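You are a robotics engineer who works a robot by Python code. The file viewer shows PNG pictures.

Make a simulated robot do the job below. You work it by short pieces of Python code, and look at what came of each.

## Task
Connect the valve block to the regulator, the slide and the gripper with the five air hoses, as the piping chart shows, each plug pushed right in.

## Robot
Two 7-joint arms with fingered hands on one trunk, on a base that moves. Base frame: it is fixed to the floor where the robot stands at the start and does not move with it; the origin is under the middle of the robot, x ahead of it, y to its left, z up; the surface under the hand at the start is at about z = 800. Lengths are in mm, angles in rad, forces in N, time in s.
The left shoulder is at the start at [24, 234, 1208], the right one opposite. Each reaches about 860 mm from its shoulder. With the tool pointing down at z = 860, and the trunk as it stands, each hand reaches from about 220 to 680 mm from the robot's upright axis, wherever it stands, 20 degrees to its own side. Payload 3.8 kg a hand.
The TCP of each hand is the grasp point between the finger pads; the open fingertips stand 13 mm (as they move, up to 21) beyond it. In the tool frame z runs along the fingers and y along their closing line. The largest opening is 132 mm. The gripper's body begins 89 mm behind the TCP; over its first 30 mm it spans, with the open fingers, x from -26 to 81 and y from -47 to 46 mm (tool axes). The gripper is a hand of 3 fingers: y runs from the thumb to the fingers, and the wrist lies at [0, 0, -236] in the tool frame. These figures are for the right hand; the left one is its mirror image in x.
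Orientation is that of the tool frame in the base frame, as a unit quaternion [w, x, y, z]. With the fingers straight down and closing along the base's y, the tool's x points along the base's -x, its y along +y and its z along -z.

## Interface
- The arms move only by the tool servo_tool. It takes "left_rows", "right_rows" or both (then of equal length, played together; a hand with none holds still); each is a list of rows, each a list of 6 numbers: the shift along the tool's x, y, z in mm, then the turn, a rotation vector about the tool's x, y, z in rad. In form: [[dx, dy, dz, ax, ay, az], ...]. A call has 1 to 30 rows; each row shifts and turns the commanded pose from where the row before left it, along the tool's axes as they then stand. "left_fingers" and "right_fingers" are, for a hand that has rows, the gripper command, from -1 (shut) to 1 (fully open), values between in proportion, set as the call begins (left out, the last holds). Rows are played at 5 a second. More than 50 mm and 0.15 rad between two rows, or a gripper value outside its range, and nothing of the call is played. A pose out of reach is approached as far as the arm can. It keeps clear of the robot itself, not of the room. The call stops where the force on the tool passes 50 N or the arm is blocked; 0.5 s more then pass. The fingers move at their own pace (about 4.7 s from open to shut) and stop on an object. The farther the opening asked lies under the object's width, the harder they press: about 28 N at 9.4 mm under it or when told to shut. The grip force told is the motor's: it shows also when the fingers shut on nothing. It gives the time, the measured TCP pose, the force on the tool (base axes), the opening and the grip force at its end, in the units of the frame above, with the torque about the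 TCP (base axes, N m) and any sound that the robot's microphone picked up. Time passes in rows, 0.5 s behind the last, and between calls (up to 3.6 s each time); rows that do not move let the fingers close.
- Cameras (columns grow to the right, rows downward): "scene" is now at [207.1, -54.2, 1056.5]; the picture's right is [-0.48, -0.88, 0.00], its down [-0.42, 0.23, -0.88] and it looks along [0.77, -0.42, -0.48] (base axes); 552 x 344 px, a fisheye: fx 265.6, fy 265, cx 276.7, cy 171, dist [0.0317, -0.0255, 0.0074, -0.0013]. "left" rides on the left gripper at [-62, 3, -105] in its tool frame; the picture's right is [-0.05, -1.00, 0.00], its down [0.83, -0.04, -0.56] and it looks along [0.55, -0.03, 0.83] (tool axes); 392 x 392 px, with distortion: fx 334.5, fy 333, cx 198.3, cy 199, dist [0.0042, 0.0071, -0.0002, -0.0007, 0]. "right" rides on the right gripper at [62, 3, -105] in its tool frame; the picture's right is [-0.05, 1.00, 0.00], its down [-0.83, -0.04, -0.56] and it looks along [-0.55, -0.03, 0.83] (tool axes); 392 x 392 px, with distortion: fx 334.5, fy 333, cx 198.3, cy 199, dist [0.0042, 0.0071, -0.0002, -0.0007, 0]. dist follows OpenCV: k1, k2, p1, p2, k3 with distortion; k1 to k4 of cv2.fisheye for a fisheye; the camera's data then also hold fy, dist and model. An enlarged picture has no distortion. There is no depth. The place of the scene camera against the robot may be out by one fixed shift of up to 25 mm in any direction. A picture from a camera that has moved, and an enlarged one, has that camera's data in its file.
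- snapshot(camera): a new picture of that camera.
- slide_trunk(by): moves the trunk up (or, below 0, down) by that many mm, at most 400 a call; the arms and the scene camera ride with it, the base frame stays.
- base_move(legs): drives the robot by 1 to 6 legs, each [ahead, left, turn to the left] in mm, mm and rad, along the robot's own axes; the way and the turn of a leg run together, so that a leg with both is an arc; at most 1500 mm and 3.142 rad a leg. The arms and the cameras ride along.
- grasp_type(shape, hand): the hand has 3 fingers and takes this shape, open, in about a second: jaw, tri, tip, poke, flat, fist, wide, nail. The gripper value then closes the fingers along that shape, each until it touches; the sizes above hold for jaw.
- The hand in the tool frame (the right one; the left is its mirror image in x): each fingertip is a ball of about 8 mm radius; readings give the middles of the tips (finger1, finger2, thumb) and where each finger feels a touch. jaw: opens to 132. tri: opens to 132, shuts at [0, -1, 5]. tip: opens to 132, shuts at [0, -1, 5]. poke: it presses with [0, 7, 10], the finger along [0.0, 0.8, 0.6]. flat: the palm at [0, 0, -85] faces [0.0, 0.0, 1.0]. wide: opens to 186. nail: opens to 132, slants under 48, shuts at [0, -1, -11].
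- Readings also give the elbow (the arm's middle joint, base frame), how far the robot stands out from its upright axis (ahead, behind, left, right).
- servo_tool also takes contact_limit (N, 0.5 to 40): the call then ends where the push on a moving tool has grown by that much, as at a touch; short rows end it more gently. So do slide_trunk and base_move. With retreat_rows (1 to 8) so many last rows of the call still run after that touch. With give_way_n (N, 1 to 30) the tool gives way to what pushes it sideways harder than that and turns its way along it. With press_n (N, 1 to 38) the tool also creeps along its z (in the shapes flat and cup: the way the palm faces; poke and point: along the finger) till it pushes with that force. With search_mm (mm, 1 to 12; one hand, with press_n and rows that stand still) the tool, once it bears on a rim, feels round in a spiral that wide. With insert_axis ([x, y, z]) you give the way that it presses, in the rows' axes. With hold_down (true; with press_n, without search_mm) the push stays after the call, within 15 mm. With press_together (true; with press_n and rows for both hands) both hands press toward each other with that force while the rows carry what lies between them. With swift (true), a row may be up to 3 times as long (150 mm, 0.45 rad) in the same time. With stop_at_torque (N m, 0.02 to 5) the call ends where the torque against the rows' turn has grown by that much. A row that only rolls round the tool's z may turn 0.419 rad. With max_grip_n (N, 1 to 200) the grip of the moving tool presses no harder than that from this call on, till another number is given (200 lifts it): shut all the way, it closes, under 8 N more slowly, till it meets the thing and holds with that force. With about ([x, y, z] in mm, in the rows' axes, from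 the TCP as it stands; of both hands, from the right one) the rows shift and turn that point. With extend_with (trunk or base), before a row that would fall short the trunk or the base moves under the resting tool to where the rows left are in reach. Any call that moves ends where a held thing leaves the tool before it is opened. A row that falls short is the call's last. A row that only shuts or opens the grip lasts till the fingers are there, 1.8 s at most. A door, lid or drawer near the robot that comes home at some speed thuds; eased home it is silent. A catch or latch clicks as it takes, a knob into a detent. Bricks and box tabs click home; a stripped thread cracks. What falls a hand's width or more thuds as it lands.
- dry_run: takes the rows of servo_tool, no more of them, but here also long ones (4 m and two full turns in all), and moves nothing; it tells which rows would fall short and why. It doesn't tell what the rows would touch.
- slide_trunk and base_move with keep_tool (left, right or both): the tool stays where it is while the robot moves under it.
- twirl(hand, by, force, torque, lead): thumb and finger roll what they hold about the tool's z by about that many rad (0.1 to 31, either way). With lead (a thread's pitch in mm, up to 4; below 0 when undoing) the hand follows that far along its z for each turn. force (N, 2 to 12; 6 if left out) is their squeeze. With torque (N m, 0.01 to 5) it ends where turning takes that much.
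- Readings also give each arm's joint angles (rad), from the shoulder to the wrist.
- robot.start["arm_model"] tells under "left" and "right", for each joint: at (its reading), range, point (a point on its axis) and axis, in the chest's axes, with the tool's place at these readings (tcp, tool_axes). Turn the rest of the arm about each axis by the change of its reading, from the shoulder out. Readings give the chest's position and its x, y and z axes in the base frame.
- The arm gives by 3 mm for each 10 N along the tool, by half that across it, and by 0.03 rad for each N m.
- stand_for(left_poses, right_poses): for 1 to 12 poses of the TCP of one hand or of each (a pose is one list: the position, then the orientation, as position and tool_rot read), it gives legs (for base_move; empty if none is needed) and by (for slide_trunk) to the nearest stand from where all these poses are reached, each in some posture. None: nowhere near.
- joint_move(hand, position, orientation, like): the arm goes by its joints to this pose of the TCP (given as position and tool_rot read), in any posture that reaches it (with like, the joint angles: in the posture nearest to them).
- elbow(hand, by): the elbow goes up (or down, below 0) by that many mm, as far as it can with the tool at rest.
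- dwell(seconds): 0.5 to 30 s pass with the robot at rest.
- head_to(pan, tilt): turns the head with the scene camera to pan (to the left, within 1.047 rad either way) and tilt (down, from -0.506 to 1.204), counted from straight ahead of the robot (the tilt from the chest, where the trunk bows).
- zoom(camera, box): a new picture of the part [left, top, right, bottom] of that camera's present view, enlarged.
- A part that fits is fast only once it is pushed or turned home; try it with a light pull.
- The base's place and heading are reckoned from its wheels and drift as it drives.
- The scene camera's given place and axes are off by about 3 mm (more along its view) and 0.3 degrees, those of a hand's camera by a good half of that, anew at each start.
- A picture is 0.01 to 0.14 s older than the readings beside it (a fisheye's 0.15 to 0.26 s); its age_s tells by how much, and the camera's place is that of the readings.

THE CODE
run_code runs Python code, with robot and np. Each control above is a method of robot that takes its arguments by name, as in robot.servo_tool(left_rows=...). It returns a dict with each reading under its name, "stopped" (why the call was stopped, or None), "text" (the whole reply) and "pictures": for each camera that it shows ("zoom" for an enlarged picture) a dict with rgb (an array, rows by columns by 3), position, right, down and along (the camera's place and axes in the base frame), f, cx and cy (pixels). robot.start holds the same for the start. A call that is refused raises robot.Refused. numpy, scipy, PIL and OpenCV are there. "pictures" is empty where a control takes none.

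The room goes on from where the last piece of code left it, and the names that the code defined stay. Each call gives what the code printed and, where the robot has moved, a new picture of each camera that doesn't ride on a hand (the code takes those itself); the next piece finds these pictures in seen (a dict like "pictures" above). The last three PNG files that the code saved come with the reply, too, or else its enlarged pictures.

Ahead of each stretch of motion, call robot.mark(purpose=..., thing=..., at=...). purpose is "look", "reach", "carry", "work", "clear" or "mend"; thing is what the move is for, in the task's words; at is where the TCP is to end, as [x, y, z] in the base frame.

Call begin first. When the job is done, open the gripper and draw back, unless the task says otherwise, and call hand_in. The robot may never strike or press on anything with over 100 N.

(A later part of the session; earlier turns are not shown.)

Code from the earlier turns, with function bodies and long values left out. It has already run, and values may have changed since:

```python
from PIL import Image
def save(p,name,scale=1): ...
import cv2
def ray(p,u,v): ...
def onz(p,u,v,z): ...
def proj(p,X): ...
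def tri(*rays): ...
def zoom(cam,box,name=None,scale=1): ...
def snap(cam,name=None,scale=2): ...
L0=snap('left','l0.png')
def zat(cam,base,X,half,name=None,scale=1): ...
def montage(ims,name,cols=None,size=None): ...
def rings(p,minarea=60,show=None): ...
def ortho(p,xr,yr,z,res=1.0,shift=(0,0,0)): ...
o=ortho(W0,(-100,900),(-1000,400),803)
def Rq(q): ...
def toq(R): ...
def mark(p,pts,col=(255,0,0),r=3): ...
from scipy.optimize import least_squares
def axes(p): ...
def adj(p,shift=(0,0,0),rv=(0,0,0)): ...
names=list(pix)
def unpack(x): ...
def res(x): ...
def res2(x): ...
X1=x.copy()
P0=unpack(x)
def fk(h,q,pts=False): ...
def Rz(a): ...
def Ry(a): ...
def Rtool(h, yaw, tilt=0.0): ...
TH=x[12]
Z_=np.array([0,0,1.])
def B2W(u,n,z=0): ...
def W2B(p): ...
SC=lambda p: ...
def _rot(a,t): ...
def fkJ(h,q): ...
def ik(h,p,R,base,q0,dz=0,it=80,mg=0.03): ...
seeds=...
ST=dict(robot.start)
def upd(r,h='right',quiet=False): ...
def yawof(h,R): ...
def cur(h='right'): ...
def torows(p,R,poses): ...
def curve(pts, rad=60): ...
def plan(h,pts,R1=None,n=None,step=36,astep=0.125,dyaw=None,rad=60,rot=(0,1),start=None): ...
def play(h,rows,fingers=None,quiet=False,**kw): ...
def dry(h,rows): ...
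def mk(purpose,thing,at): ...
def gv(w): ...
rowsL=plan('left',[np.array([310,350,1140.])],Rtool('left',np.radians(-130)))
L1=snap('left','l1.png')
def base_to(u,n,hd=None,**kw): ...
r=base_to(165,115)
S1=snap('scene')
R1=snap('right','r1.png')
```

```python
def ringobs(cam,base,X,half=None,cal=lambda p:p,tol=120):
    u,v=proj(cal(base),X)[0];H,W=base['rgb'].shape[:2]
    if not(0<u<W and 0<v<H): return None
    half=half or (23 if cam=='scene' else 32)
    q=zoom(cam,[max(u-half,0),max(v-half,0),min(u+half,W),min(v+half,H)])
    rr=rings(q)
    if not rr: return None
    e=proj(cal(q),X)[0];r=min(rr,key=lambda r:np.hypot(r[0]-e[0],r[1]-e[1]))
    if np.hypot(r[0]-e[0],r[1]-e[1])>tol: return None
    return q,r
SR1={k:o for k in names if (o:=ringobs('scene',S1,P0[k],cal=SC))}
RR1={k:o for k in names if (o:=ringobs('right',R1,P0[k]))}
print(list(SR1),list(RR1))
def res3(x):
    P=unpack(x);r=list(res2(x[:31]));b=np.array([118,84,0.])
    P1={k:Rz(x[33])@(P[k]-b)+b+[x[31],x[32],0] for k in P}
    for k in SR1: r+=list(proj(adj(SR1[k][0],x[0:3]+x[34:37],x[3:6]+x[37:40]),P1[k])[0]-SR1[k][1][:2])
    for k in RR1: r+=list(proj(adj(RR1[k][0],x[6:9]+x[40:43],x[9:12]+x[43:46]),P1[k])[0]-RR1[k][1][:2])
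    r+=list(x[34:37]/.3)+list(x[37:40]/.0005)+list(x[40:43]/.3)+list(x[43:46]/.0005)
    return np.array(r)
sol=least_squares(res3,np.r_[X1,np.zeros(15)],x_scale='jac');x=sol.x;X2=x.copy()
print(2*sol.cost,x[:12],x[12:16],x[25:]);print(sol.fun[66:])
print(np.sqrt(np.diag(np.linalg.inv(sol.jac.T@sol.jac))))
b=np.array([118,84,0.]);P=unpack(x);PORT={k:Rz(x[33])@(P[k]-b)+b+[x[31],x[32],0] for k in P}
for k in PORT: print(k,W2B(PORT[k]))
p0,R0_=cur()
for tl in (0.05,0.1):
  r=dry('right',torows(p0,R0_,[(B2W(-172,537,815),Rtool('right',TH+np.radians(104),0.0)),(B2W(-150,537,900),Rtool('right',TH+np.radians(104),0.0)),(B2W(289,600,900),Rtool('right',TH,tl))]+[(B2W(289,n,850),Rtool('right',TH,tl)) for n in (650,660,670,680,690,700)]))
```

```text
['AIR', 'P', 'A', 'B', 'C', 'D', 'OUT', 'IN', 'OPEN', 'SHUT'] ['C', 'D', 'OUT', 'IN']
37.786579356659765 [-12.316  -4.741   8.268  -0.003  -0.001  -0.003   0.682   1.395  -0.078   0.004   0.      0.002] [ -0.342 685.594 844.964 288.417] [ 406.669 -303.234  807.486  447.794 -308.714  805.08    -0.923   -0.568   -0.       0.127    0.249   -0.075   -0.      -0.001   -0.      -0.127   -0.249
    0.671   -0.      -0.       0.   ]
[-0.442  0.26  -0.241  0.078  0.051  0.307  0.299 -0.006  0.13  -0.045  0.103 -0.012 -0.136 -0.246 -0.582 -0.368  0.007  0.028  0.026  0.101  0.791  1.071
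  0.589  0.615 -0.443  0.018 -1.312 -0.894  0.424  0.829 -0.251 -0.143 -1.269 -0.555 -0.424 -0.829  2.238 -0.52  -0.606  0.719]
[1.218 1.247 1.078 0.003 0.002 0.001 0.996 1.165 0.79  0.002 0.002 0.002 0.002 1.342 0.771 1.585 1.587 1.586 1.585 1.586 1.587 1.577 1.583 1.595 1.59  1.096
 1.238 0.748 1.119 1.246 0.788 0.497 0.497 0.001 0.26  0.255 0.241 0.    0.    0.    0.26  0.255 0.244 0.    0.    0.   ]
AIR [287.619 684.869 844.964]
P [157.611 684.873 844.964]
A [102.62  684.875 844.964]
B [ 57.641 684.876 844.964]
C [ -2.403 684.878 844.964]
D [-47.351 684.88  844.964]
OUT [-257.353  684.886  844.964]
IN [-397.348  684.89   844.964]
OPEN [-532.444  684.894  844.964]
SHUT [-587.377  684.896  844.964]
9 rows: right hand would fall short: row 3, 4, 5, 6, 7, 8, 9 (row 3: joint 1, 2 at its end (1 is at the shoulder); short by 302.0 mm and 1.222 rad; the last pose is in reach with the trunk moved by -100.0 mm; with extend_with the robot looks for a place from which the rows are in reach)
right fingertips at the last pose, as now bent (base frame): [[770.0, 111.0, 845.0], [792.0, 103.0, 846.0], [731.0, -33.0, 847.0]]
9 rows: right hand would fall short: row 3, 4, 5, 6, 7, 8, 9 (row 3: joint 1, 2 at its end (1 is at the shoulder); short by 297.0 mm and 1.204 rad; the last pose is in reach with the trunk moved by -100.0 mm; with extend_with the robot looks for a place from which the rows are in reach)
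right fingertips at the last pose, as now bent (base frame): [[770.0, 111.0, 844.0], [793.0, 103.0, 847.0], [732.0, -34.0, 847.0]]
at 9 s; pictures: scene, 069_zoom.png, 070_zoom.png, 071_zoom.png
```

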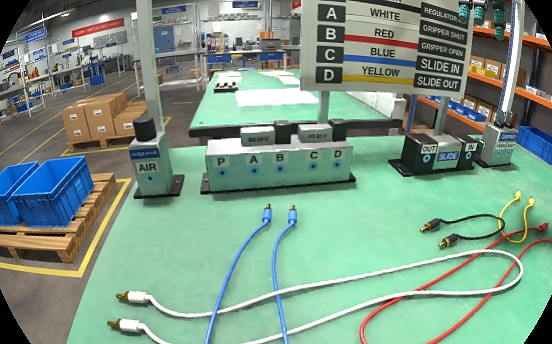

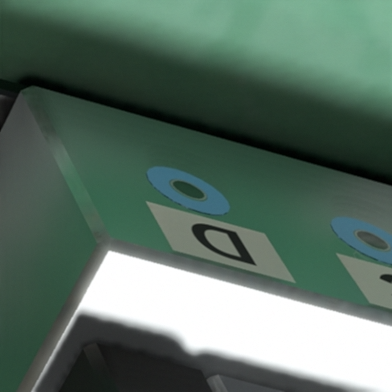

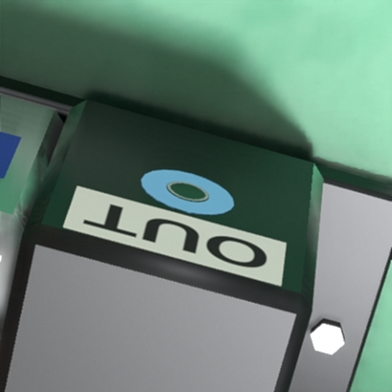

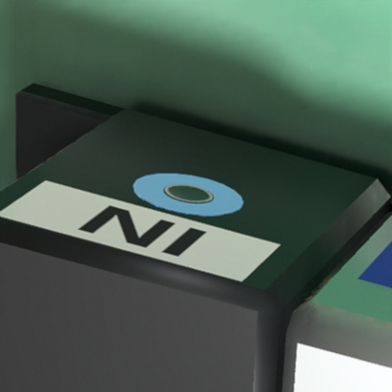

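```python
SC=lambda p:adj(p,X2[0:3],X2[3:6])
base=ST['robot x, y, heading']
for tl in (0.05,0.1):
  for n in (665,672,680):
    r=dry('right',torows(p0,R0_,[(B2W(288,n,850),Rtool('right',TH,tl))]))
    print(ik('right',B2W(288,n,850),Rtool('right',TH,tl),base,seeds[3]))
print(robot.stand_for(right_poses=[list(B2W(288,670,850))+toq(Rtool('right',TH,0.06))])['text'])
for s in seeds+[np.array([.8,1.3,-.7,1.5,-1.5,1.6,.3]),np.array([1.3,1.2,-1.1,1.5,-1.3,1.6,.3])]:
    print(ik('right',B2W(-172,537,880),Rtool('right',TH+np.radians(104),0.),base,s))
Image.new('RGB',(8,8)).save('n.png')
```

```text
1 rows: right hand would fall short: row 1 (row 1: joint 1, 2 at its end (1 is at the shoulder); short by 326.0 mm and 0.175 rad; another posture of the arm reaches the last pose; with extend_with the robot looks for a place from which the rows are in reach)
right fingertips at the last pose, as now bent (base frame): [[737.0, 122.0, 845.0], [759.0, 114.0, 846.0], [698.0, -22.0, 846.0]]
(array([ 1.481,  0.191, -1.074,  0.551, -1.923,  1.444,  2.539]), np.float64(0.07577646378735854), array([ 455.264,  -97.043, 1124.153]))
1 rows: right hand would fall short: row 1 (row 1: joint 1, 2 at its end (1 is at the shoulder); short by 329.0 mm and 0.192 rad; another posture of the arm reaches the last pose; with extend_with the robot looks for a place from which the rows are in reach)
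right fingertips at the last pose, as now bent (base frame): [[743.0, 120.0, 845.0], [766.0, 111.0, 846.0], [704.0, -25.0, 846.0]]
(array([ 1.504,  0.153, -1.069,  0.444, -1.916,  1.425,  2.479]), np.float64(0.2041117394854057), array([ 453.584,  -83.152, 1128.743]))
1 rows: right hand would fall short: row 1 (row 1: joint 1, 2 at its end (1 is at the shoulder); short by 332.0 mm and 0.192 rad; the last pose is in reach with the trunk moved by -100.0 mm; with extend_with the robot looks for a place from which the rows are in reach)
right fingertips at the last pose, as now bent (base frame): [[751.0, 117.0, 845.0], [773.0, 109.0, 846.0], [712.0, -27.0, 846.0]]
(array([ 1.563,  0.054, -1.066,  0.189, -1.885,  1.378,  2.343]), np.float64(0.8980386924371324), array([ 446.121,  -48.083, 1139.814]))
1 rows: right hand would fall short: row 1 (row 1: joint 1, 2 at its end (1 is at the shoulder); short by 322.0 mm and 0.175 rad; another posture of the arm reaches the last pose; with extend_with the robot looks for a place from which the rows are in reach)
right fingertips at the last pose, as now bent (base frame): [[737.0, 122.0, 844.0], [759.0, 114.0, 847.0], [698.0, -23.0, 846.0]]
(array([ 1.452,  0.234, -1.083,  0.683, -1.974,  1.44 ,  2.622]), np.float64(0.04887687424703277), array([ 456.212, -113.123, 1118.255]))
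1 rows: right hand would fall short: row 1 (row 1: joint 1, 2 at its end (1 is at the shoulder); short by 324.0 mm and 0.175 rad; another posture of the arm reaches the last pose; with extend_with the robot looks for a place from which the rows are in reach)
right fingertips at the last pose, as now bent (base frame): [[743.0, 119.0, 844.0], [766.0, 111.0, 847.0], [705.0, -25.0, 846.0]]
(array([ 1.468,  0.21 , -1.08 ,  0.609, -1.968,  1.425,  2.578]), np.float64(0.08683332269443528), array([ 455.765, -104.219, 1121.37 ]))
1 rows: right hand would fall short: row 1 (row 1: joint 1, 2 at its end (1 is at the shoulder); short by 328.0 mm and 0.175 rad; another posture of the arm reaches the last pose; with extend_with the robot looks for a place from which the rows are in reach)
right fingertips at the last pose, as now bent (base frame): [[751.0, 117.0, 844.0], [773.0, 109.0, 847.0], [712.0, -28.0, 846.0]]
(array([ 1.49 ,  0.175, -1.074,  0.506, -1.96 ,  1.405,  2.519]), np.float64(0.21324731154355542), array([ 454.561,  -91.215, 1125.721]))
legs: [[0.0, -75.0, 0.0], [0.0, 0.0, 0.524]]
by: -100.0
(array([-0.8  ,  2.319,  0.313,  1.961, -1.193,  0.707,  0.542]), np.float64(0.003514381413474472), array([ 254.126, -404.046, 1335.543]))
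(array([ 1.427,  1.76 , -1.731,  2.073, -1.547,  1.038,  0.68 ]), np.float64(0.0006508059623646436), array([ 217.283, -458.708, 1266.938]))
(array([ 1.098,  1.759, -1.358,  2.072, -1.557,  1.096,  0.681]), np.float64(0.010232329808412802), array([ 210.596, -463.477, 1252.051]))
(array([ 0.345,  1.6  , -0.439,  2.042, -1.65 ,  1.346,  0.671]), np.float64(0.003006286538185956), array([ 188.695, -474.594, 1185.051]))
(array([ 0.475,  1.666, -0.619,  2.05 , -1.612,  1.265,  0.677]), np.float64(0.00589172193772312), array([ 194.599, -472.662, 1207.206]))
(array([ 0.93 ,  1.75 , -1.166,  2.069, -1.564,  1.128,  0.681]), np.float64(0.09356617980428546), array([ 207.091, -465.772, 1243.626]))
at 9 s; pictures: scene, n.png
```

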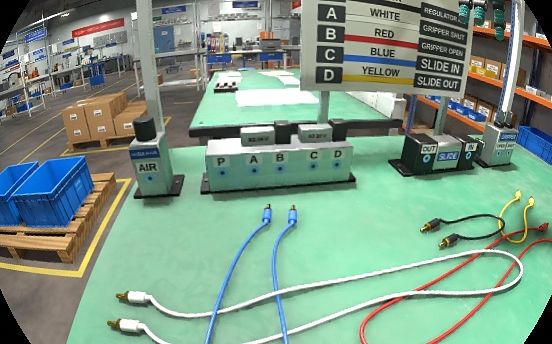

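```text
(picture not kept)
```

```python
tgt=B2W(-176,532,935)
mk('reach','black hose',B2W(-176,532,813))
r=upd(robot.base_move(legs=[[0.,0.,0.15]]))
base=ST['robot x, y, heading'];print(base)
Rk=Rtool('right',TH+np.radians(104),0.)
q,e_,el=ik('right',tgt,Rk,base,np.array([.1,1.4,-.1,2.0,-1.7,1.55,.7]));print(q,e_,el)
if not r['stopped'] and e_<1 and q[1]<1.75:
    r=upd(robot.joint_move(hand='right',position=[float(v) for v in tgt],orientation=toq(Rk),like=[float(v) for v in q]))
    print(r['right_elbow'])
R1=snap('right','r1.png');S1=snap('scene')
```

```text
t 9.9 stop None | tcp [-166.4  629.6 1127.1] yaw 28.1 F [0.4 1.  0.6] w 131.8 g 0.1 q [-0.017, 2.068, 0.232, 1.607, -1.075, 1.618, 1.709]
   > stops so far: 1
[114.3, 83.6, 0.149]
[-0.419  1.502  0.497  2.133 -1.604  1.557  0.659] 0.017773858315918184 [ 174.178 -477.584 1176.531]
t 11.8 stop None | tcp [-176.7  532.1  933.5] yaw 103.9 F [ 0.2  0.6 -0.8] w 131.8 g 0.1 q [-0.414, 1.489, 0.499, 2.145, -1.609, 1.569, 0.667]
   > stops so far: 1
[174.4, -478.5, 1170.9]
at 12 s; pictures: scene, r1.png
```

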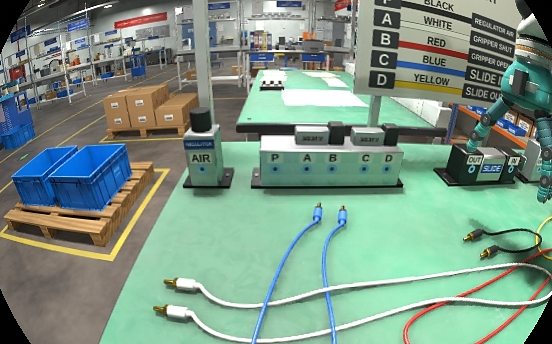

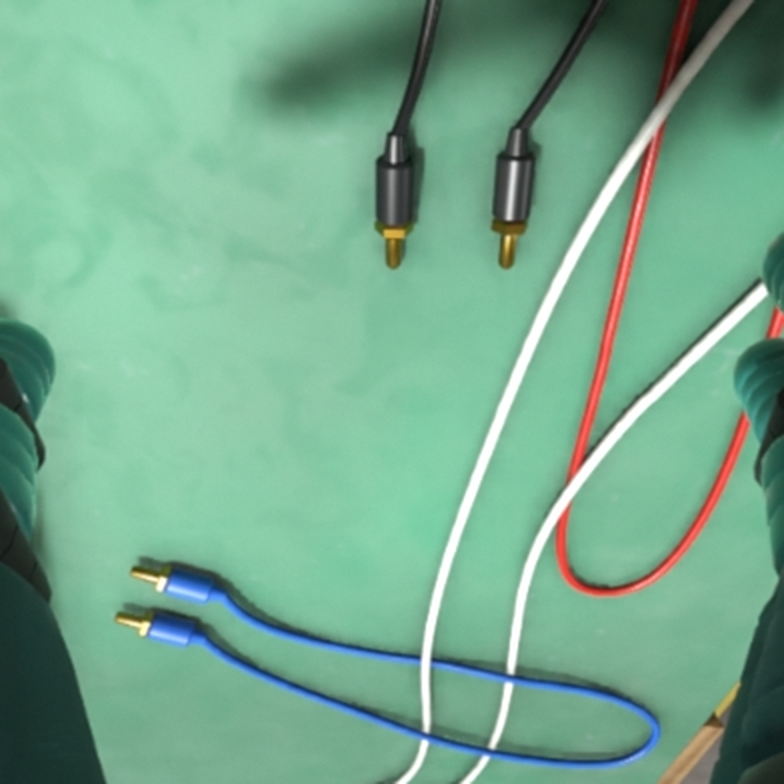

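```python
from scipy.spatial import ConvexHull
DIM=dict(ls=14.,rs=3.,rb=7.,lb=26.)
def parts(D=DIM):
    return dict(stem=[(0,D['rs']),(D['ls']-1.6,D['rs']),(D['ls'],D['rs']-1.2)],hex=[(-3.3,D['rb']+.2),(0,D['rb']+.2)],
      body=[(-3.3,D['rb']-.8),(-5,D['rb']),(-D['lb']+1.5,D['rb']),(-D['lb'],D['rb']-1.2)],boot=[(-D['lb'],4.2),(-D['lb']-8,3.1)])
ANG=np.linspace(0,2*np.pi,40,endpoint=False)
def hulls(p,O,a,D=DIM):
    e1=np.cross(a,[0,0,1.]);e1/=np.linalg.norm(e1);e2=np.cross(a,e1);C=np.outer(np.cos(ANG),e1)+np.outer(np.sin(ANG),e2)
    out={}
    for k,pr in parts(D).items():
        uv=proj(p,np.concatenate([O+a*s+r*C for s,r in pr]));out[k]=ConvexHull(uv)
    return out
def sdist(H,pts): return np.stack([(pts@h.equations[:,:2].T+h.equations[:,2]).max(1) for h in H.values()],1)
def pmask(p,col):
    im=cv2.GaussianBlur(cv2.resize(np.asarray(p['rgb']).astype(np.float32),None,fx=2,fy=2,interpolation=cv2.INTER_CUBIC),(0,0),1.2);R,G,B=im.transpose(2,0,1)
    brass=(R>0.88*G)&(B<0.72*R)&(R>35)
    if col=='K': m=(G-R<0.06*(G+R)+3)&(B>0.8*G)&(R>18)&(R<215)
    elif col=='W': m=(G-R<0.06*(G+R))&(R>110)&(B>0.8*G)
    elif col=='Y': m=brass
    elif col=='R': m=(R>1.1*G)&(R>45)
    else: m=(B>1.15*G)&(B>70)&(R<0.62*B)
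    return (m|brass).astype(np.uint8),brass
def edgepts(p,col):
    m,br=pmask(p,col);cs,_=cv2.findContours(cv2.medianBlur(m,3),cv2.RETR_EXTERNAL,cv2.CHAIN_APPROX_NONE)
    P=np.concatenate([c[::2,0] for c in cs if len(c)>40]).astype(float)
    P=P[(P.min(1)>2)&(P.max(1)<m.shape[0]-3)]
    return (P+.5)/2-.5
def dirv(yaw,pit): return np.array([np.cos(yaw)*np.cos(pit),np.sin(yaw)*np.cos(pit),np.sin(pit)])
def angs(a): return np.arctan2(a[1],a[0]),np.arcsin(a[2])
def fitplug(views,col,O,a,dims=False,gates=(4,2.5,1.5,.8,.5),name='fit.png',excl=None,zprior=None,extra=None):
    E=[edgepts(p,col) for p in views];x=np.r_[O,angs(a),list(DIM.values())];x0=x.copy()
    sc=[np.dot(O-p['position'],p['along'])/p['f'] for p in views]
    def DD(x): return dict(zip(DIM,x[5:])) if dims else DIM
    for g in gates:
        S=[]
        for p,e,s in zip(views,E,sc):
            d=sdist(hulls(p,x[:3],dirv(*x[3:5]),DD(x)),e);k=d.argmin(1);ok=abs(d.min(1))*s<g
            S.append((e[ok],np.array([1.,.25,1.,.5])[k[ok]]))
        def rf(x):
            r=[sdist(hulls(p,x[:3],dirv(*x[3:5]),DD(x)),e).min(1)*s*w*np.sqrt(s/.2) for p,(e,w),s in zip(views,S,sc) if len(e)]
            r.append((x-x0)*np.r_[.01,.01,.01,.3,.3,.05,.05,.05,.05])
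            if zprior: r.append(np.full(20,(x[2]-zprior)*.2))
            return np.concatenate(r)
        so=least_squares(rf,x,loss='cauchy',f_scale=g/4,x_scale=np.r_[1,1,1,.05,.05,1,1,1,1],diff_step=None,max_nfev=25);x=so.x
    O,a=x[:3],dirv(*x[3:5]);ims=[]
    for p,(e,w) in zip(views,S):
        k=600/p['rgb'].shape[0];im=cv2.resize(np.asarray(p['rgb']).astype(np.uint8),(600,600),interpolation=cv2.INTER_CUBIC)
        for h in hulls(p,O,a,DD(x)).values(): cv2.polylines(im,[(((h.points[h.vertices]+.5)*k-.5)*16).astype(np.int32)],True,(255,0,255),1,cv2.LINE_AA,4)
        for u,v in e: im[int((v+.5)*k),int((u+.5)*k)]=(255,255,255)
        if extra is not None:
            for u,v in proj(p,extra): cv2.drawMarker(im,(int((u+.5)*k),int((v+.5)*k)),(255,60,0),cv2.MARKER_CROSS,10)
        ims.append(im)
    if name: montage(ims,name)
    print('plug',W2B(O).round(2),'yaw %.1f pitch %.1f'%(np.degrees(x[3]-TH),np.degrees(x[4])),'med res %.3f'%np.median(abs(so.fun)),[len(e) for e,w in S],x[5:] if dims else '')
    return O,a
RC=lambda p:adj(p)
def zw(cam,X,mm,base=None):
    cal={'scene':SC,'right':RC,'left':adj}[cam];base=base or snap(cam);c=cal(base)
    u,v=proj(c,X)[0];half=mm/np.linalg.norm(X-c['position'])*c['f'];H,W=base['rgb'].shape[:2]
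    if cam!='scene': half=mm/np.dot(X-c['position'],c['along'])*c['f']
    u=np.clip(u,3,W-3);v=np.clip(v,3,H-3);hu=min(half,u,W-u);hv=min(half,v,H-v)
    return cal(zoom(cam,[u-hu,v-hv,u+hu,v+hv]))
O=onz(R1,394/2,234/2,806);a=dirv(TH+np.radians(104),-0.15)
V=[zw('right',O-10*a,30),zw('scene',O-10*a,35)]
O,a=fitplug(V,'K',O,a,dims=True)
```

```text
plug [-156.12  529.81  804.78] yaw 100.1 pitch -7.5 med res 0.060 [501, 297] [18.424  2.461  5.649 22.937]
at 12 s; pictures: fit.png
```

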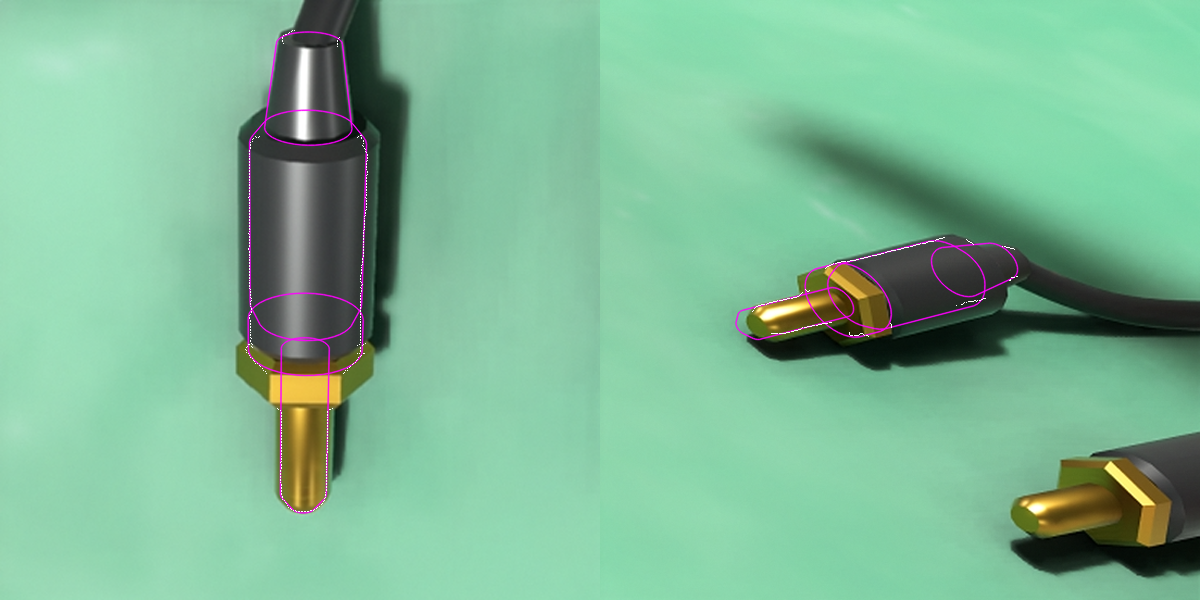

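```python
from scipy.ndimage import map_coordinates
def feat(p):
    im=cv2.GaussianBlur(np.asarray(p['rgb']).astype(np.float32),(0,0),0.9);L=np.log(im+18)
    return np.stack([L.mean(2),2.2*(L[...,0]-L[...,1]),2.2*(L[...,2]-L[...,1])],0)
def samples(H,sp=4):
    pts=[];ns=[];ks=[]
    for k,h in enumerate(H.values()):
        V=h.points[np.r_[h.vertices,h.vertices[0]]];L=np.r_[0,np.cumsum(np.linalg.norm(np.diff(V,axis=0),axis=1))]
        t=np.arange(0,L[-1],sp);P=np.stack([np.interp(t,L,V[:,i]) for i in (0,1)],1)
        n=h.equations[(P@h.equations[:,:2].T+h.equations[:,2]).argmax(1),:2]
        d=sdist(H,P);d[:,k]=9;ok=d.min(1)>1.0
        pts.append(P[ok]);ns.append(n[ok]);ks.append(np.full(ok.sum(),k))
    return np.concatenate(pts),np.concatenate(ns),np.concatenate(ks)
def overlay(p,O,a,D=None,e=None,extra=None,off=(0,0)):
    k=600/p['rgb'].shape[0];im=cv2.resize(np.asarray(p['rgb']).astype(np.uint8),(600,600),interpolation=cv2.INTER_CUBIC)
    if O is not None:
        for h in hulls(p,O,a,D or DIM).values(): cv2.polylines(im,[(((h.points[h.vertices]+off+.5)*k-.5)*16).astype(np.int32)],True,(255,0,255),1,cv2.LINE_AA,4)
    if e is not None:
        for u,v in e: cv2.circle(im,(int((u+.5)*k),int((v+.5)*k)),1,(255,140,0),-1)
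    if extra is not None:
        for u,v in proj(p,extra): cv2.drawMarker(im,(int((u+.5)*k),int((v+.5)*k)),(255,60,0),cv2.MARKER_CROSS,10)
    return im
def fitplug(views,O,a,dims=False,gates=(1.0,.7,.5,.35,.3),name='fit.png',extra=None,zprior=None,pprior=None,offw=.3):
    F=[feat(p) for p in views];x=np.r_[O,angs(a),list(DIM.values()),np.zeros(2*len(views))];x0=x.copy()
    sc=[np.dot(O-p['position'],p['along'])/p['f'] for p in views]
    DD=lambda x:dict(zip(DIM,x[5:9])) if dims else DIM
    of=lambda x,i:x[9+2*i:11+2*i]/sc[i]*(i>0)
    for g in gates:
        S=[]
        for i,(p,f,s) in enumerate(zip(views,F,sc)):
            P,n,k=samples(hulls(p,x[:3],dirv(*x[3:5]),DD(x)),0.5/s);P=P+of(x,i)
            ins=(P.min(1)>4)&(P.max(1)<f.shape[1]-5);P,n,k=P[ins],n[ins],k[ins]
            w=max(g/s,2.5);t=np.arange(-w,w+.01,.25);Q=P[:,None]+n[:,None]*t[None,:,None]
            sm=lambda Q:np.stack([map_coordinates(c,[Q[...,1],Q[...,0]],order=1,mode='nearest') for c in f])
            G=np.linalg.norm(sm(Q+n[:,None])-sm(Q-n[:,None]),axis=0)
            pk=np.zeros_like(G,bool);pk[:,1:-1]=(G[:,1:-1]>=G[:,:-2])&(G[:,1:-1]>G[:,2:])
            Sc=np.minimum(G,.5)*pk*np.exp(-(t/w)**2*.7);j=Sc.argmax(1);ii=np.arange(len(P));ok=Sc[ii,j]>0.1
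            S.append((Q[ii,j][ok],k[ok]))
        def rf(x):
            r=[sdist(hulls(p,x[:3],dirv(*x[3:5]),DD(x)),e-of(x,i))[np.arange(len(e)),k]*s*np.array([1.,.25,1.,.5])[k] for i,(p,(e,k),s) in enumerate(zip(views,S,sc)) if len(e)]
            r=np.concatenate(r);c=g/3;r=np.sign(r)*c*np.sqrt(np.log1p((r/c)**2))
            return np.r_[r,(x-x0)*np.r_[.01,.01,.01,.3,.3,.05,.05,.05,.05,np.full(2*len(views),offw)],(x[2]-zprior)*2 if zprior else 0,(x[4]-pprior)*10 if pprior is not None else 0]
        so=least_squares(rf,x,x_scale=np.r_[1,1,1,.05,.05,np.ones(len(x)-5)],max_nfev=20);x=so.x
    O,a=x[:3],dirv(*x[3:5])
    if name: montage([overlay(p,O,a,DD(x),S[i][0],extra,of(x,i)) for i,p in enumerate(views)],name)
    print('plug',W2B(O).round(2),'yaw %.1f pitch %.1f'%(np.degrees(x[3]-TH),np.degrees(x[4])),'med res %.3f'%np.median(abs(so.fun)),[len(e) for e,w in S],x[5:9] if dims else '','off',x[11:])
    return O,a
def r600(p,u,v):
    k=600/p['rgb'].shape[0];return ray(p,(u%600+.5)/k-.5,(v+.5)/k-.5)
T,e1=tri(r600(V[0],303,503),r600(V[1],758,325));E,e2=tri(r600(V[0],310,38),r600(V[1],1020,263));print(W2B(T),W2B(E),e1,e2,np.linalg.norm(T-E))
a=(T-E)/np.linalg.norm(T-E);O=T-14*a
O,a=fitplug(V,O,a,dims=True)
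```

```text
[-139.386  526.27   803.636] [-187.654  534.4    810.06 ] [0.5633458640458546, 0.5633458640458295] [1.0274292447252613, 1.0274292447251256] 49.36797123494031
plug [-154.3   529.36  805.17] yaw 100.1 pitch -7.0 med res 0.042 [210, 193] [15.808  2.955  6.826 25.558] off [1.438 0.624]
at 12 s; pictures: fit.png
```

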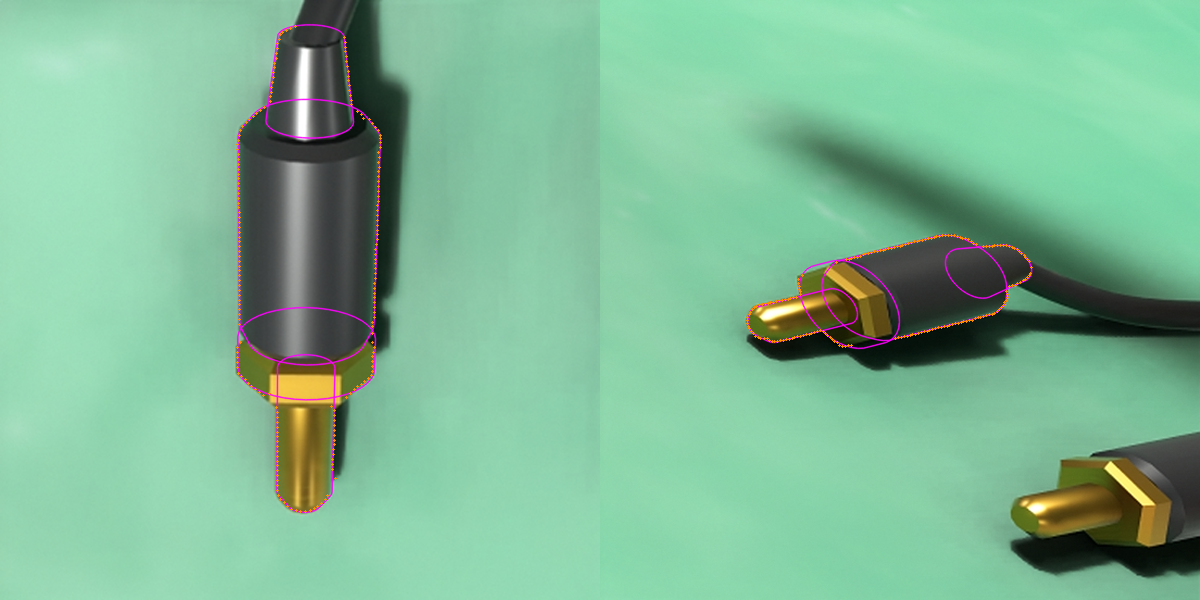

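```python
DIM.update(ls=15.3,rs=3.,rb=6.9,lb=26.)
def grasp_pose(O,a,s=21.,tilt=0.,z=814.,rev=False):
    yaw=angs(a)[0]+(np.pi if rev else 0);R=Rtool('right',yaw,tilt)
    p=O-a*s-R@np.array([0,-0.5,5]);p[2]=z
    return p,R
pg,Rg=grasp_pose(O+0.4*a,a)
mk('reach','black hose',pg)
r=upd(robot.grasp_type(shape='tri',hand='right'));print(r['right_fingertips'])
rows=plan('right',[pg+[0,0,26]],Rg,n=16)
r=play('right',rows,fingers=gv(26));print(r['right_fingertips'],r['right_elbow'])
OK1,aK1=O,a
```

```text
t 12.7 stop None | tcp [-176.6  531.9  933.7] yaw 103.8 F [-0.7 -0.6  1.2] w 131.8 g 0.1 q [-0.414, 1.491, 0.499, 2.143, -1.607, 1.569, 0.67]
   > stops so far: 1
[[11.5, 74.1, 5.9], [-12.2, 73.8, 5.4], [0.7, -75.1, 4.4]]
t 16.2 stop None | tcp [-174.1  532.4  841.2] yaw 100.3 F [-0.1 -0.7 -0.8] w 26.5 g 0.1 q [-0.278, 1.442, 0.11, 2.087, -1.796, 1.381, 0.735]
   > right joints allow a turn about the tool's z of: [2.443, -3.665]
   > stops so far: 1
[[12.6, 20.3, 4.8], [-12.0, 20.1, 5.0], [-0.3, -21.7, 4.3]] [182.8, -478.8, 1142.3]
at 16 s; pictures: scene
```

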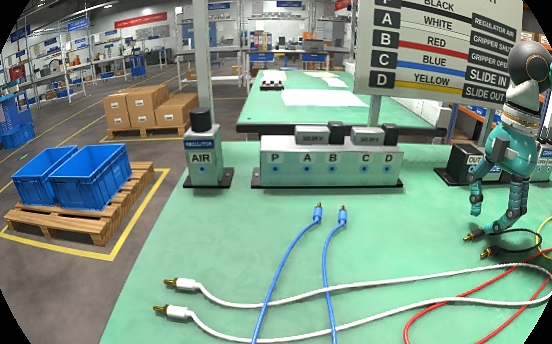

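```python
def state():
    r=robot.snapshot(camera='right');upd(r) if 'right_position' in r else print(r['text']);return r['pictures']['right']
R1=state();save(R1,'r1.png',2);print(ST['right_fingertips'])
V=[zw('right',O-10*a,32,R1),zw('scene',O-10*a+[0,0,10],45)]
O,a=fitplug(V,O,a,dims=True,gates=(2,1.5,1,.7,.5,.3))
p,R=cur();print(R.T@(O-p),R.T@a)
```

```text
taken
[[12.6, 20.3, 4.8], [-12.0, 20.1, 5.0], [-0.3, -21.7, 4.3]]
plug [-155.11  528.29  804.95] yaw 100.2 pitch -6.9 med res 0.052 [183, 194] [15.9    2.96   6.911 25.258] off [ 0.361 -0.651]
[-19.458   0.438  36.246] [-0.993 -0.002  0.12 ]
at 16 s; pictures: r1.png, fit.png
```

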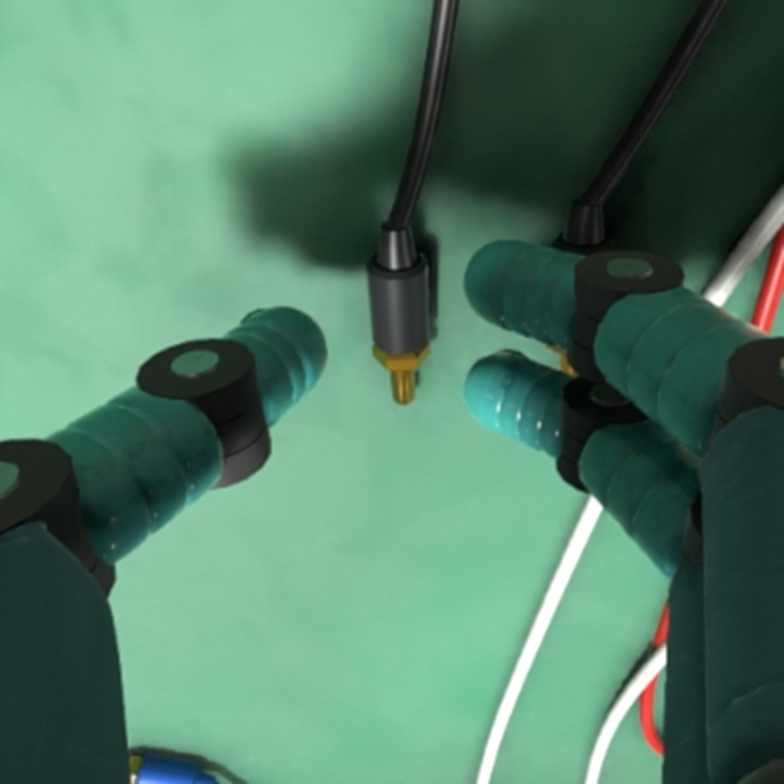

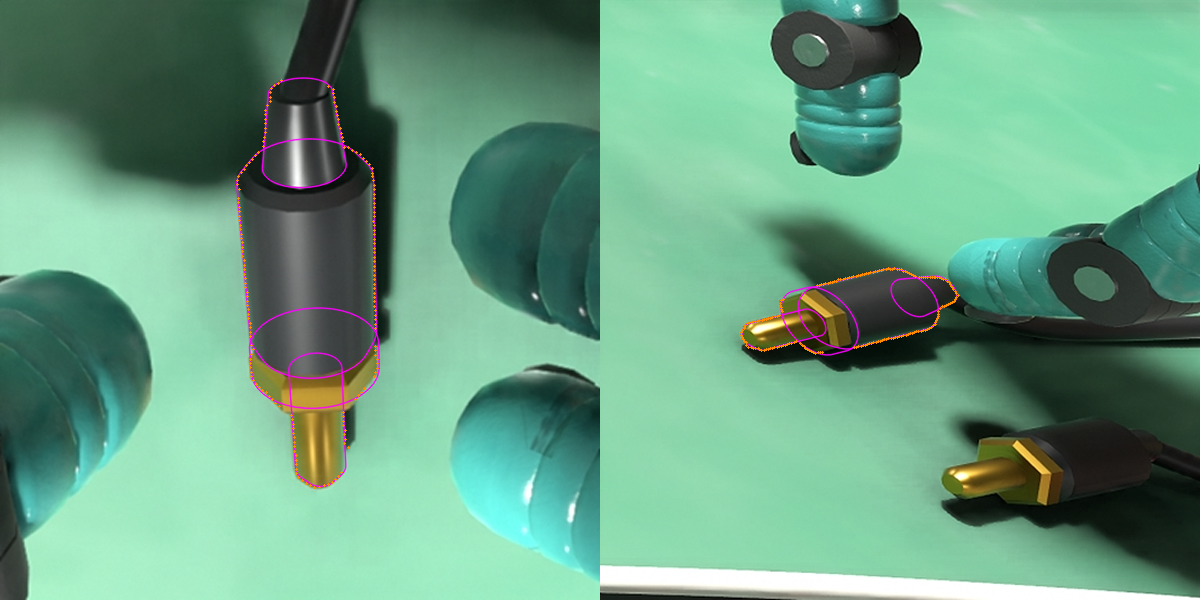

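```python
DIM.update(ls=15.9,rs=3.,rb=6.95,lb=25.5)
def ontool(pic,u,v,ax,val):
    p,R=cur();o,d=ray(pic,u,v);o=R.T@(o-p);d=R.T@d;return o+d*(val-o[ax])/d[ax]
print('DIP finger',ontool(R1,631/2,268/2,0,22),'thumb',ontool(R1,195/2,363/2,0,10))
def line(h,d,step):
    p,R=cur(h);n=int(np.ceil(np.linalg.norm(d)/step));return [[float(v) for v in R.T@np.array(d)/n]+[0.,0.,0.]]*n
ZERO=[[0.]*6]
pg,Rg=grasp_pose(O,a,s=20.5);print(W2B(pg))
rows=plan('right',[pg+[0,0,2]],Rg,step=6)+line('right',[0,0,-7],0.7)
r=play('right',rows,fingers=gv(21),contact_limit=3.);print(r['right_fingertips'])
R1=snap('right')
V=[zw('right',O-10*a,32,R1),zw('scene',O-10*a+[0,0,5],45)]
montage([overlay(v,O,a) for v in V],'fit.png')
```

```text
DIP finger [ 22.     35.507 -14.985] thumb [ 10.    -30.692 -16.34 ]
[-175.224  531.396  814.   ]
t 19.2 stop stopped in row 12 (right hand): the force on the tool changed by as much as was asked; the commanded pose now lies on the row's line, as far along as the tool got | tcp [-175.9  532.1  814.8] yaw 100.3 F [0.3 0.1 0.4] w 21.0 g 0.0 q [-0.248, 1.4, 0.024, 2.063, -1.866, 1.344, 0.731]
   > right joints allow a turn about the tool's z of: [2.618, -3.84]
   > stops so far: 1
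   > stopped in row 12 (right hand): the force on the tool changed by as much as was asked; the commanded pose now lies on the row's line, as far along as the tool got
[[11.7, 19.4, 4.8], [-11.4, 17.5, 5.5], [-0.2, -18.7, 4.5]]
at 19 s; pictures: scene, fit.png
```

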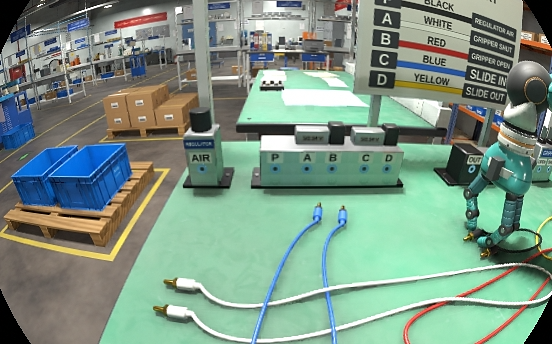

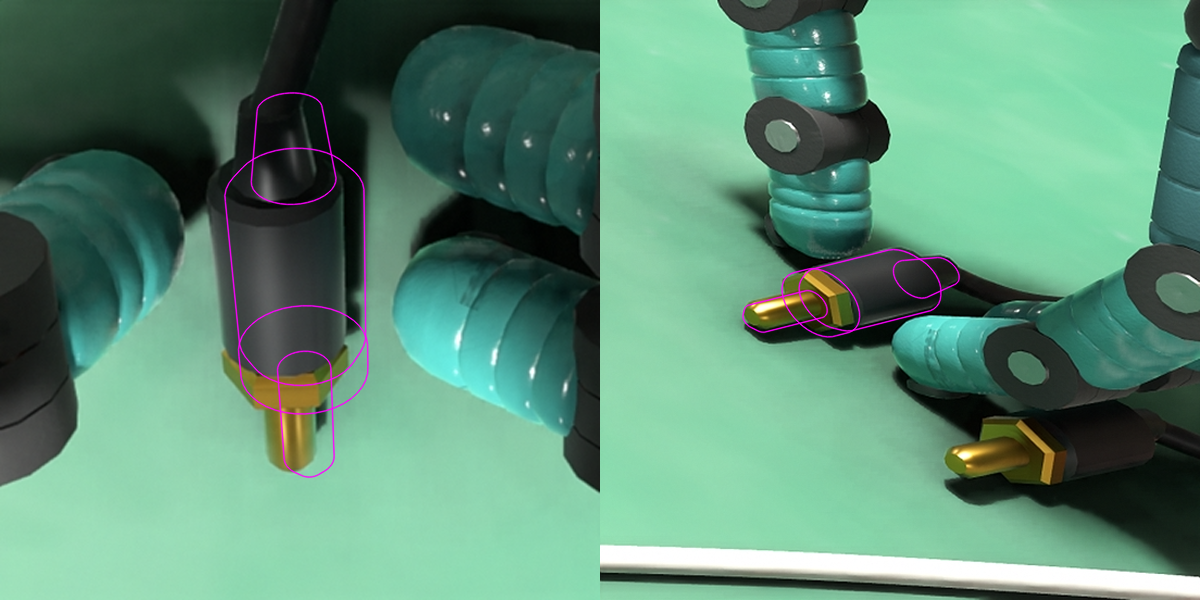

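```python
r=play('right',[[0,-0.8,0.7,0,0,0]]+ZERO*4,fingers=-1,max_grip_n=20.);print(r['right_fingertips'])
R1=snap('right')
V=[zw('right',O-10*a,32,R1),zw('scene',O-10*a+[0,0,5],45)]
O,a=fitplug(V,O+Rg@[0,-1.5,0],a,gates=(2,1.5,1,.7,.5,.3))
p,R=cur();print(R.T@(O-p),R.T@a)
```

```text
t 20.7 stop None | tcp [-175.9  533.1  814.6] yaw 100.3 F [-0.5 -1.6  1.2] w 7.1 g 20.0 q [-0.248, 1.4, 0.026, 2.059, -1.866, 1.342, 0.728]
   > left_mean force: [-0.08, -0.07, 0.19]
   > right_mean force: [-0.57, 0.36, 3.06]
   > right_touch: [[5.4, 5.6, 5.0], [-11.4, 6.5, 5.9], [-0.2, -7.0, 4.4]]
   > right joints allow a turn about the tool's z of: [2.618, -3.84]
   > stops so far: 1
[[11.4, 5.6, 5.4], [-11.9, 10.7, 4.5], [-0.7, -12.8, 3.7]]
plug [-154.62  529.67  806.04] yaw 99.9 pitch -5.4 med res 0.059 [102, 160]  off [1.714 0.847]
[-21.526  -0.368   8.564] [-0.996 -0.007  0.094]
at 21 s; pictures: scene, fit.png
```

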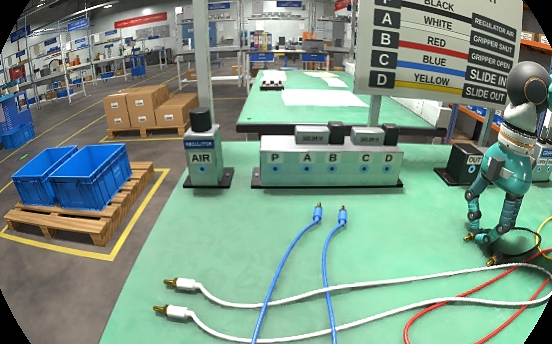

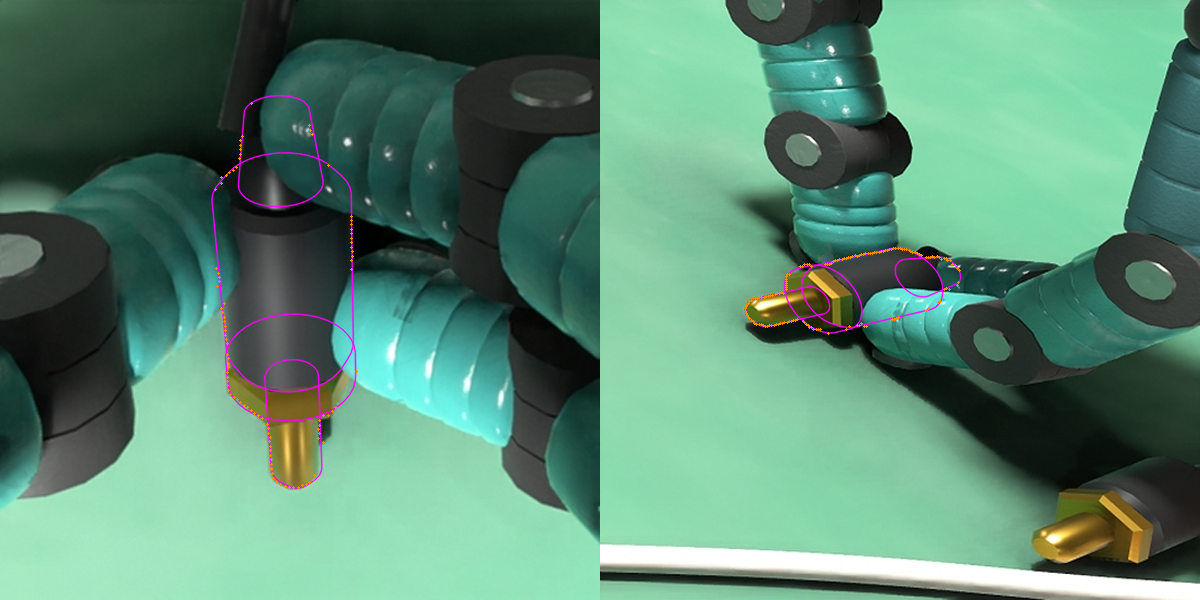

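```python
def locate(keys=None,show=True):
    global PORT,NP,UP
    S=snap('scene');ob={k:o for k in (keys or names) if (o:=ringobs('scene',S,PORT[k],cal=SC))}
    c=np.mean([PORT[k] for k in ob],0);mv=lambda x,P:Rz(x[2])@(P-c)+c+[x[0],x[1],x[3]]
    f=lambda x:np.r_[np.concatenate([proj(SC(ob[k][0]),mv(x,PORT[k]))[0]-ob[k][1][:2] for k in ob]),x[3]*3,x[2]*30]
    s=least_squares(f,np.zeros(4),x_scale='jac',loss='soft_l1');print(list(ob),s.x,'rms',np.sqrt(np.mean(s.fun**2)).round(2))
    PORT={k:mv(s.x,PORT[k]) for k in PORT};UP=PORT['AIR']-PORT['SHUT'];UP/=np.linalg.norm(UP);NP=np.cross(UP,Z_)
    if show: print({k:W2B(PORT[k]).round(1).tolist() for k in PORT})
locate()
def inhand(O,a):
    p,R=cur();return R.T@(O-p),R.T@a
def port_pose(P,Oh,ah,gap,rev=False):
    # tool pose that puts the stem tip `gap` before point P, along the port's axis, with no roll
    def f(x): return Rtool('right',x[0],x[1])@ah-NP
    s=least_squares(f,[TH+(np.pi if rev else 0),0.05]);R=Rtool('right',*s.x)
    return P-NP*(gap+DIM['ls'])-R@Oh,R
Oh,ah=inhand(O,a)
pp,Rp=port_pose(PORT['AIR'],Oh,ah,9);print(W2B(pp))
p,R=cur()
rows=plan('right',[p+[0,0,70],B2W(230,525,885),pp-NP*45+[0,0,8],pp],Rp,rot=(0.2,0.93),step=30)
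r=dry('right',rows)
Image.new('RGB',(8,8)).save('n.png')
```

```text
['AIR', 'P', 'A', 'B', 'C', 'D', 'OUT', 'OPEN', 'SHUT'] [0.207 0.439 0.    0.09 ] rms 0.22
{'AIR': [288.1, 684.7, 845.1], 'P': [158.1, 684.8, 845.1], 'A': [103.1, 684.8, 845.1], 'B': [58.1, 684.9, 845.1], 'C': [-1.9, 684.9, 845.1], 'D': [-46.9, 684.9, 845.1], 'OUT': [-256.9, 685.0, 845.1], 'IN': [-396.9, 685.1, 845.1], 'OPEN': [-532.0, 685.1, 845.1], 'SHUT': [-586.9, 685.2, 845.1]}
[288.293 637.603 851.553]
22 rows: every row is in reach
right fingertips at the last pose, as now bent (base frame): [[689.0, 66.0, 845.0], [714.0, 65.0, 846.0], [695.0, 47.0, 847.0]]
at 25 s; pictures: scene, n.png
```

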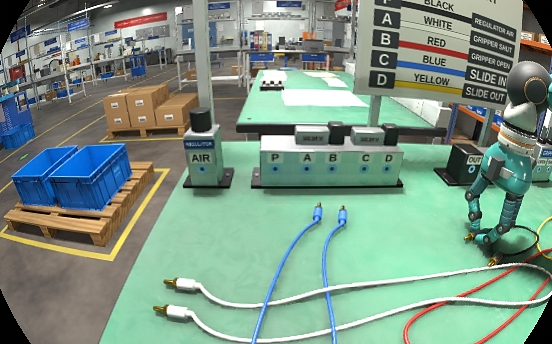

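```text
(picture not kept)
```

```python
mk('carry','black hose',pp)
r=play('right',rows);print(r['right_fingertips'])
p,R=cur();O=p+R@Oh;a=R@ah
R1=snap('right','r1.png')
V=[zw('right',O+5*a,36,R1),zw('scene',O+5*a,40)]
O,a=fitplug(V,O,a,gates=(2,1.5,1,.7,.5,.3),extra=PORT['AIR'])
print(inhand(O,a))
```

```text
t 30.0 stop stopped in row 22 (right hand): the held thing left the tool; the commanded pose is now the measured one | tcp [287.8 638.2 849.6] yaw 0.5 F [ 0.1 -0.   0. ] w 0.0 g 0.1 q [1.21, 0.433, -0.82, 1.126, -2.201, 1.655, 2.806]
   > right joints allow a turn about the tool's z of: [0.524, -5.934]
   > stops so far: 1
   > stopped in row 22 (right hand): the held thing left the tool; the commanded pose is now the measured one
[[11.9, 0.9, 4.2], [-11.8, 3.3, 4.4], [-0.4, -6.1, 1.2]]
plug [287.71 658.76 845.05] yaw -1.8 pitch 4.5 med res 0.071 [48, 58]  off [0.235 0.7  ]
(array([-20.015,  -0.292,   6.542]), array([-0.999, -0.039,  0.019]))
at 30 s; pictures: scene, r1.png, fit.png
```

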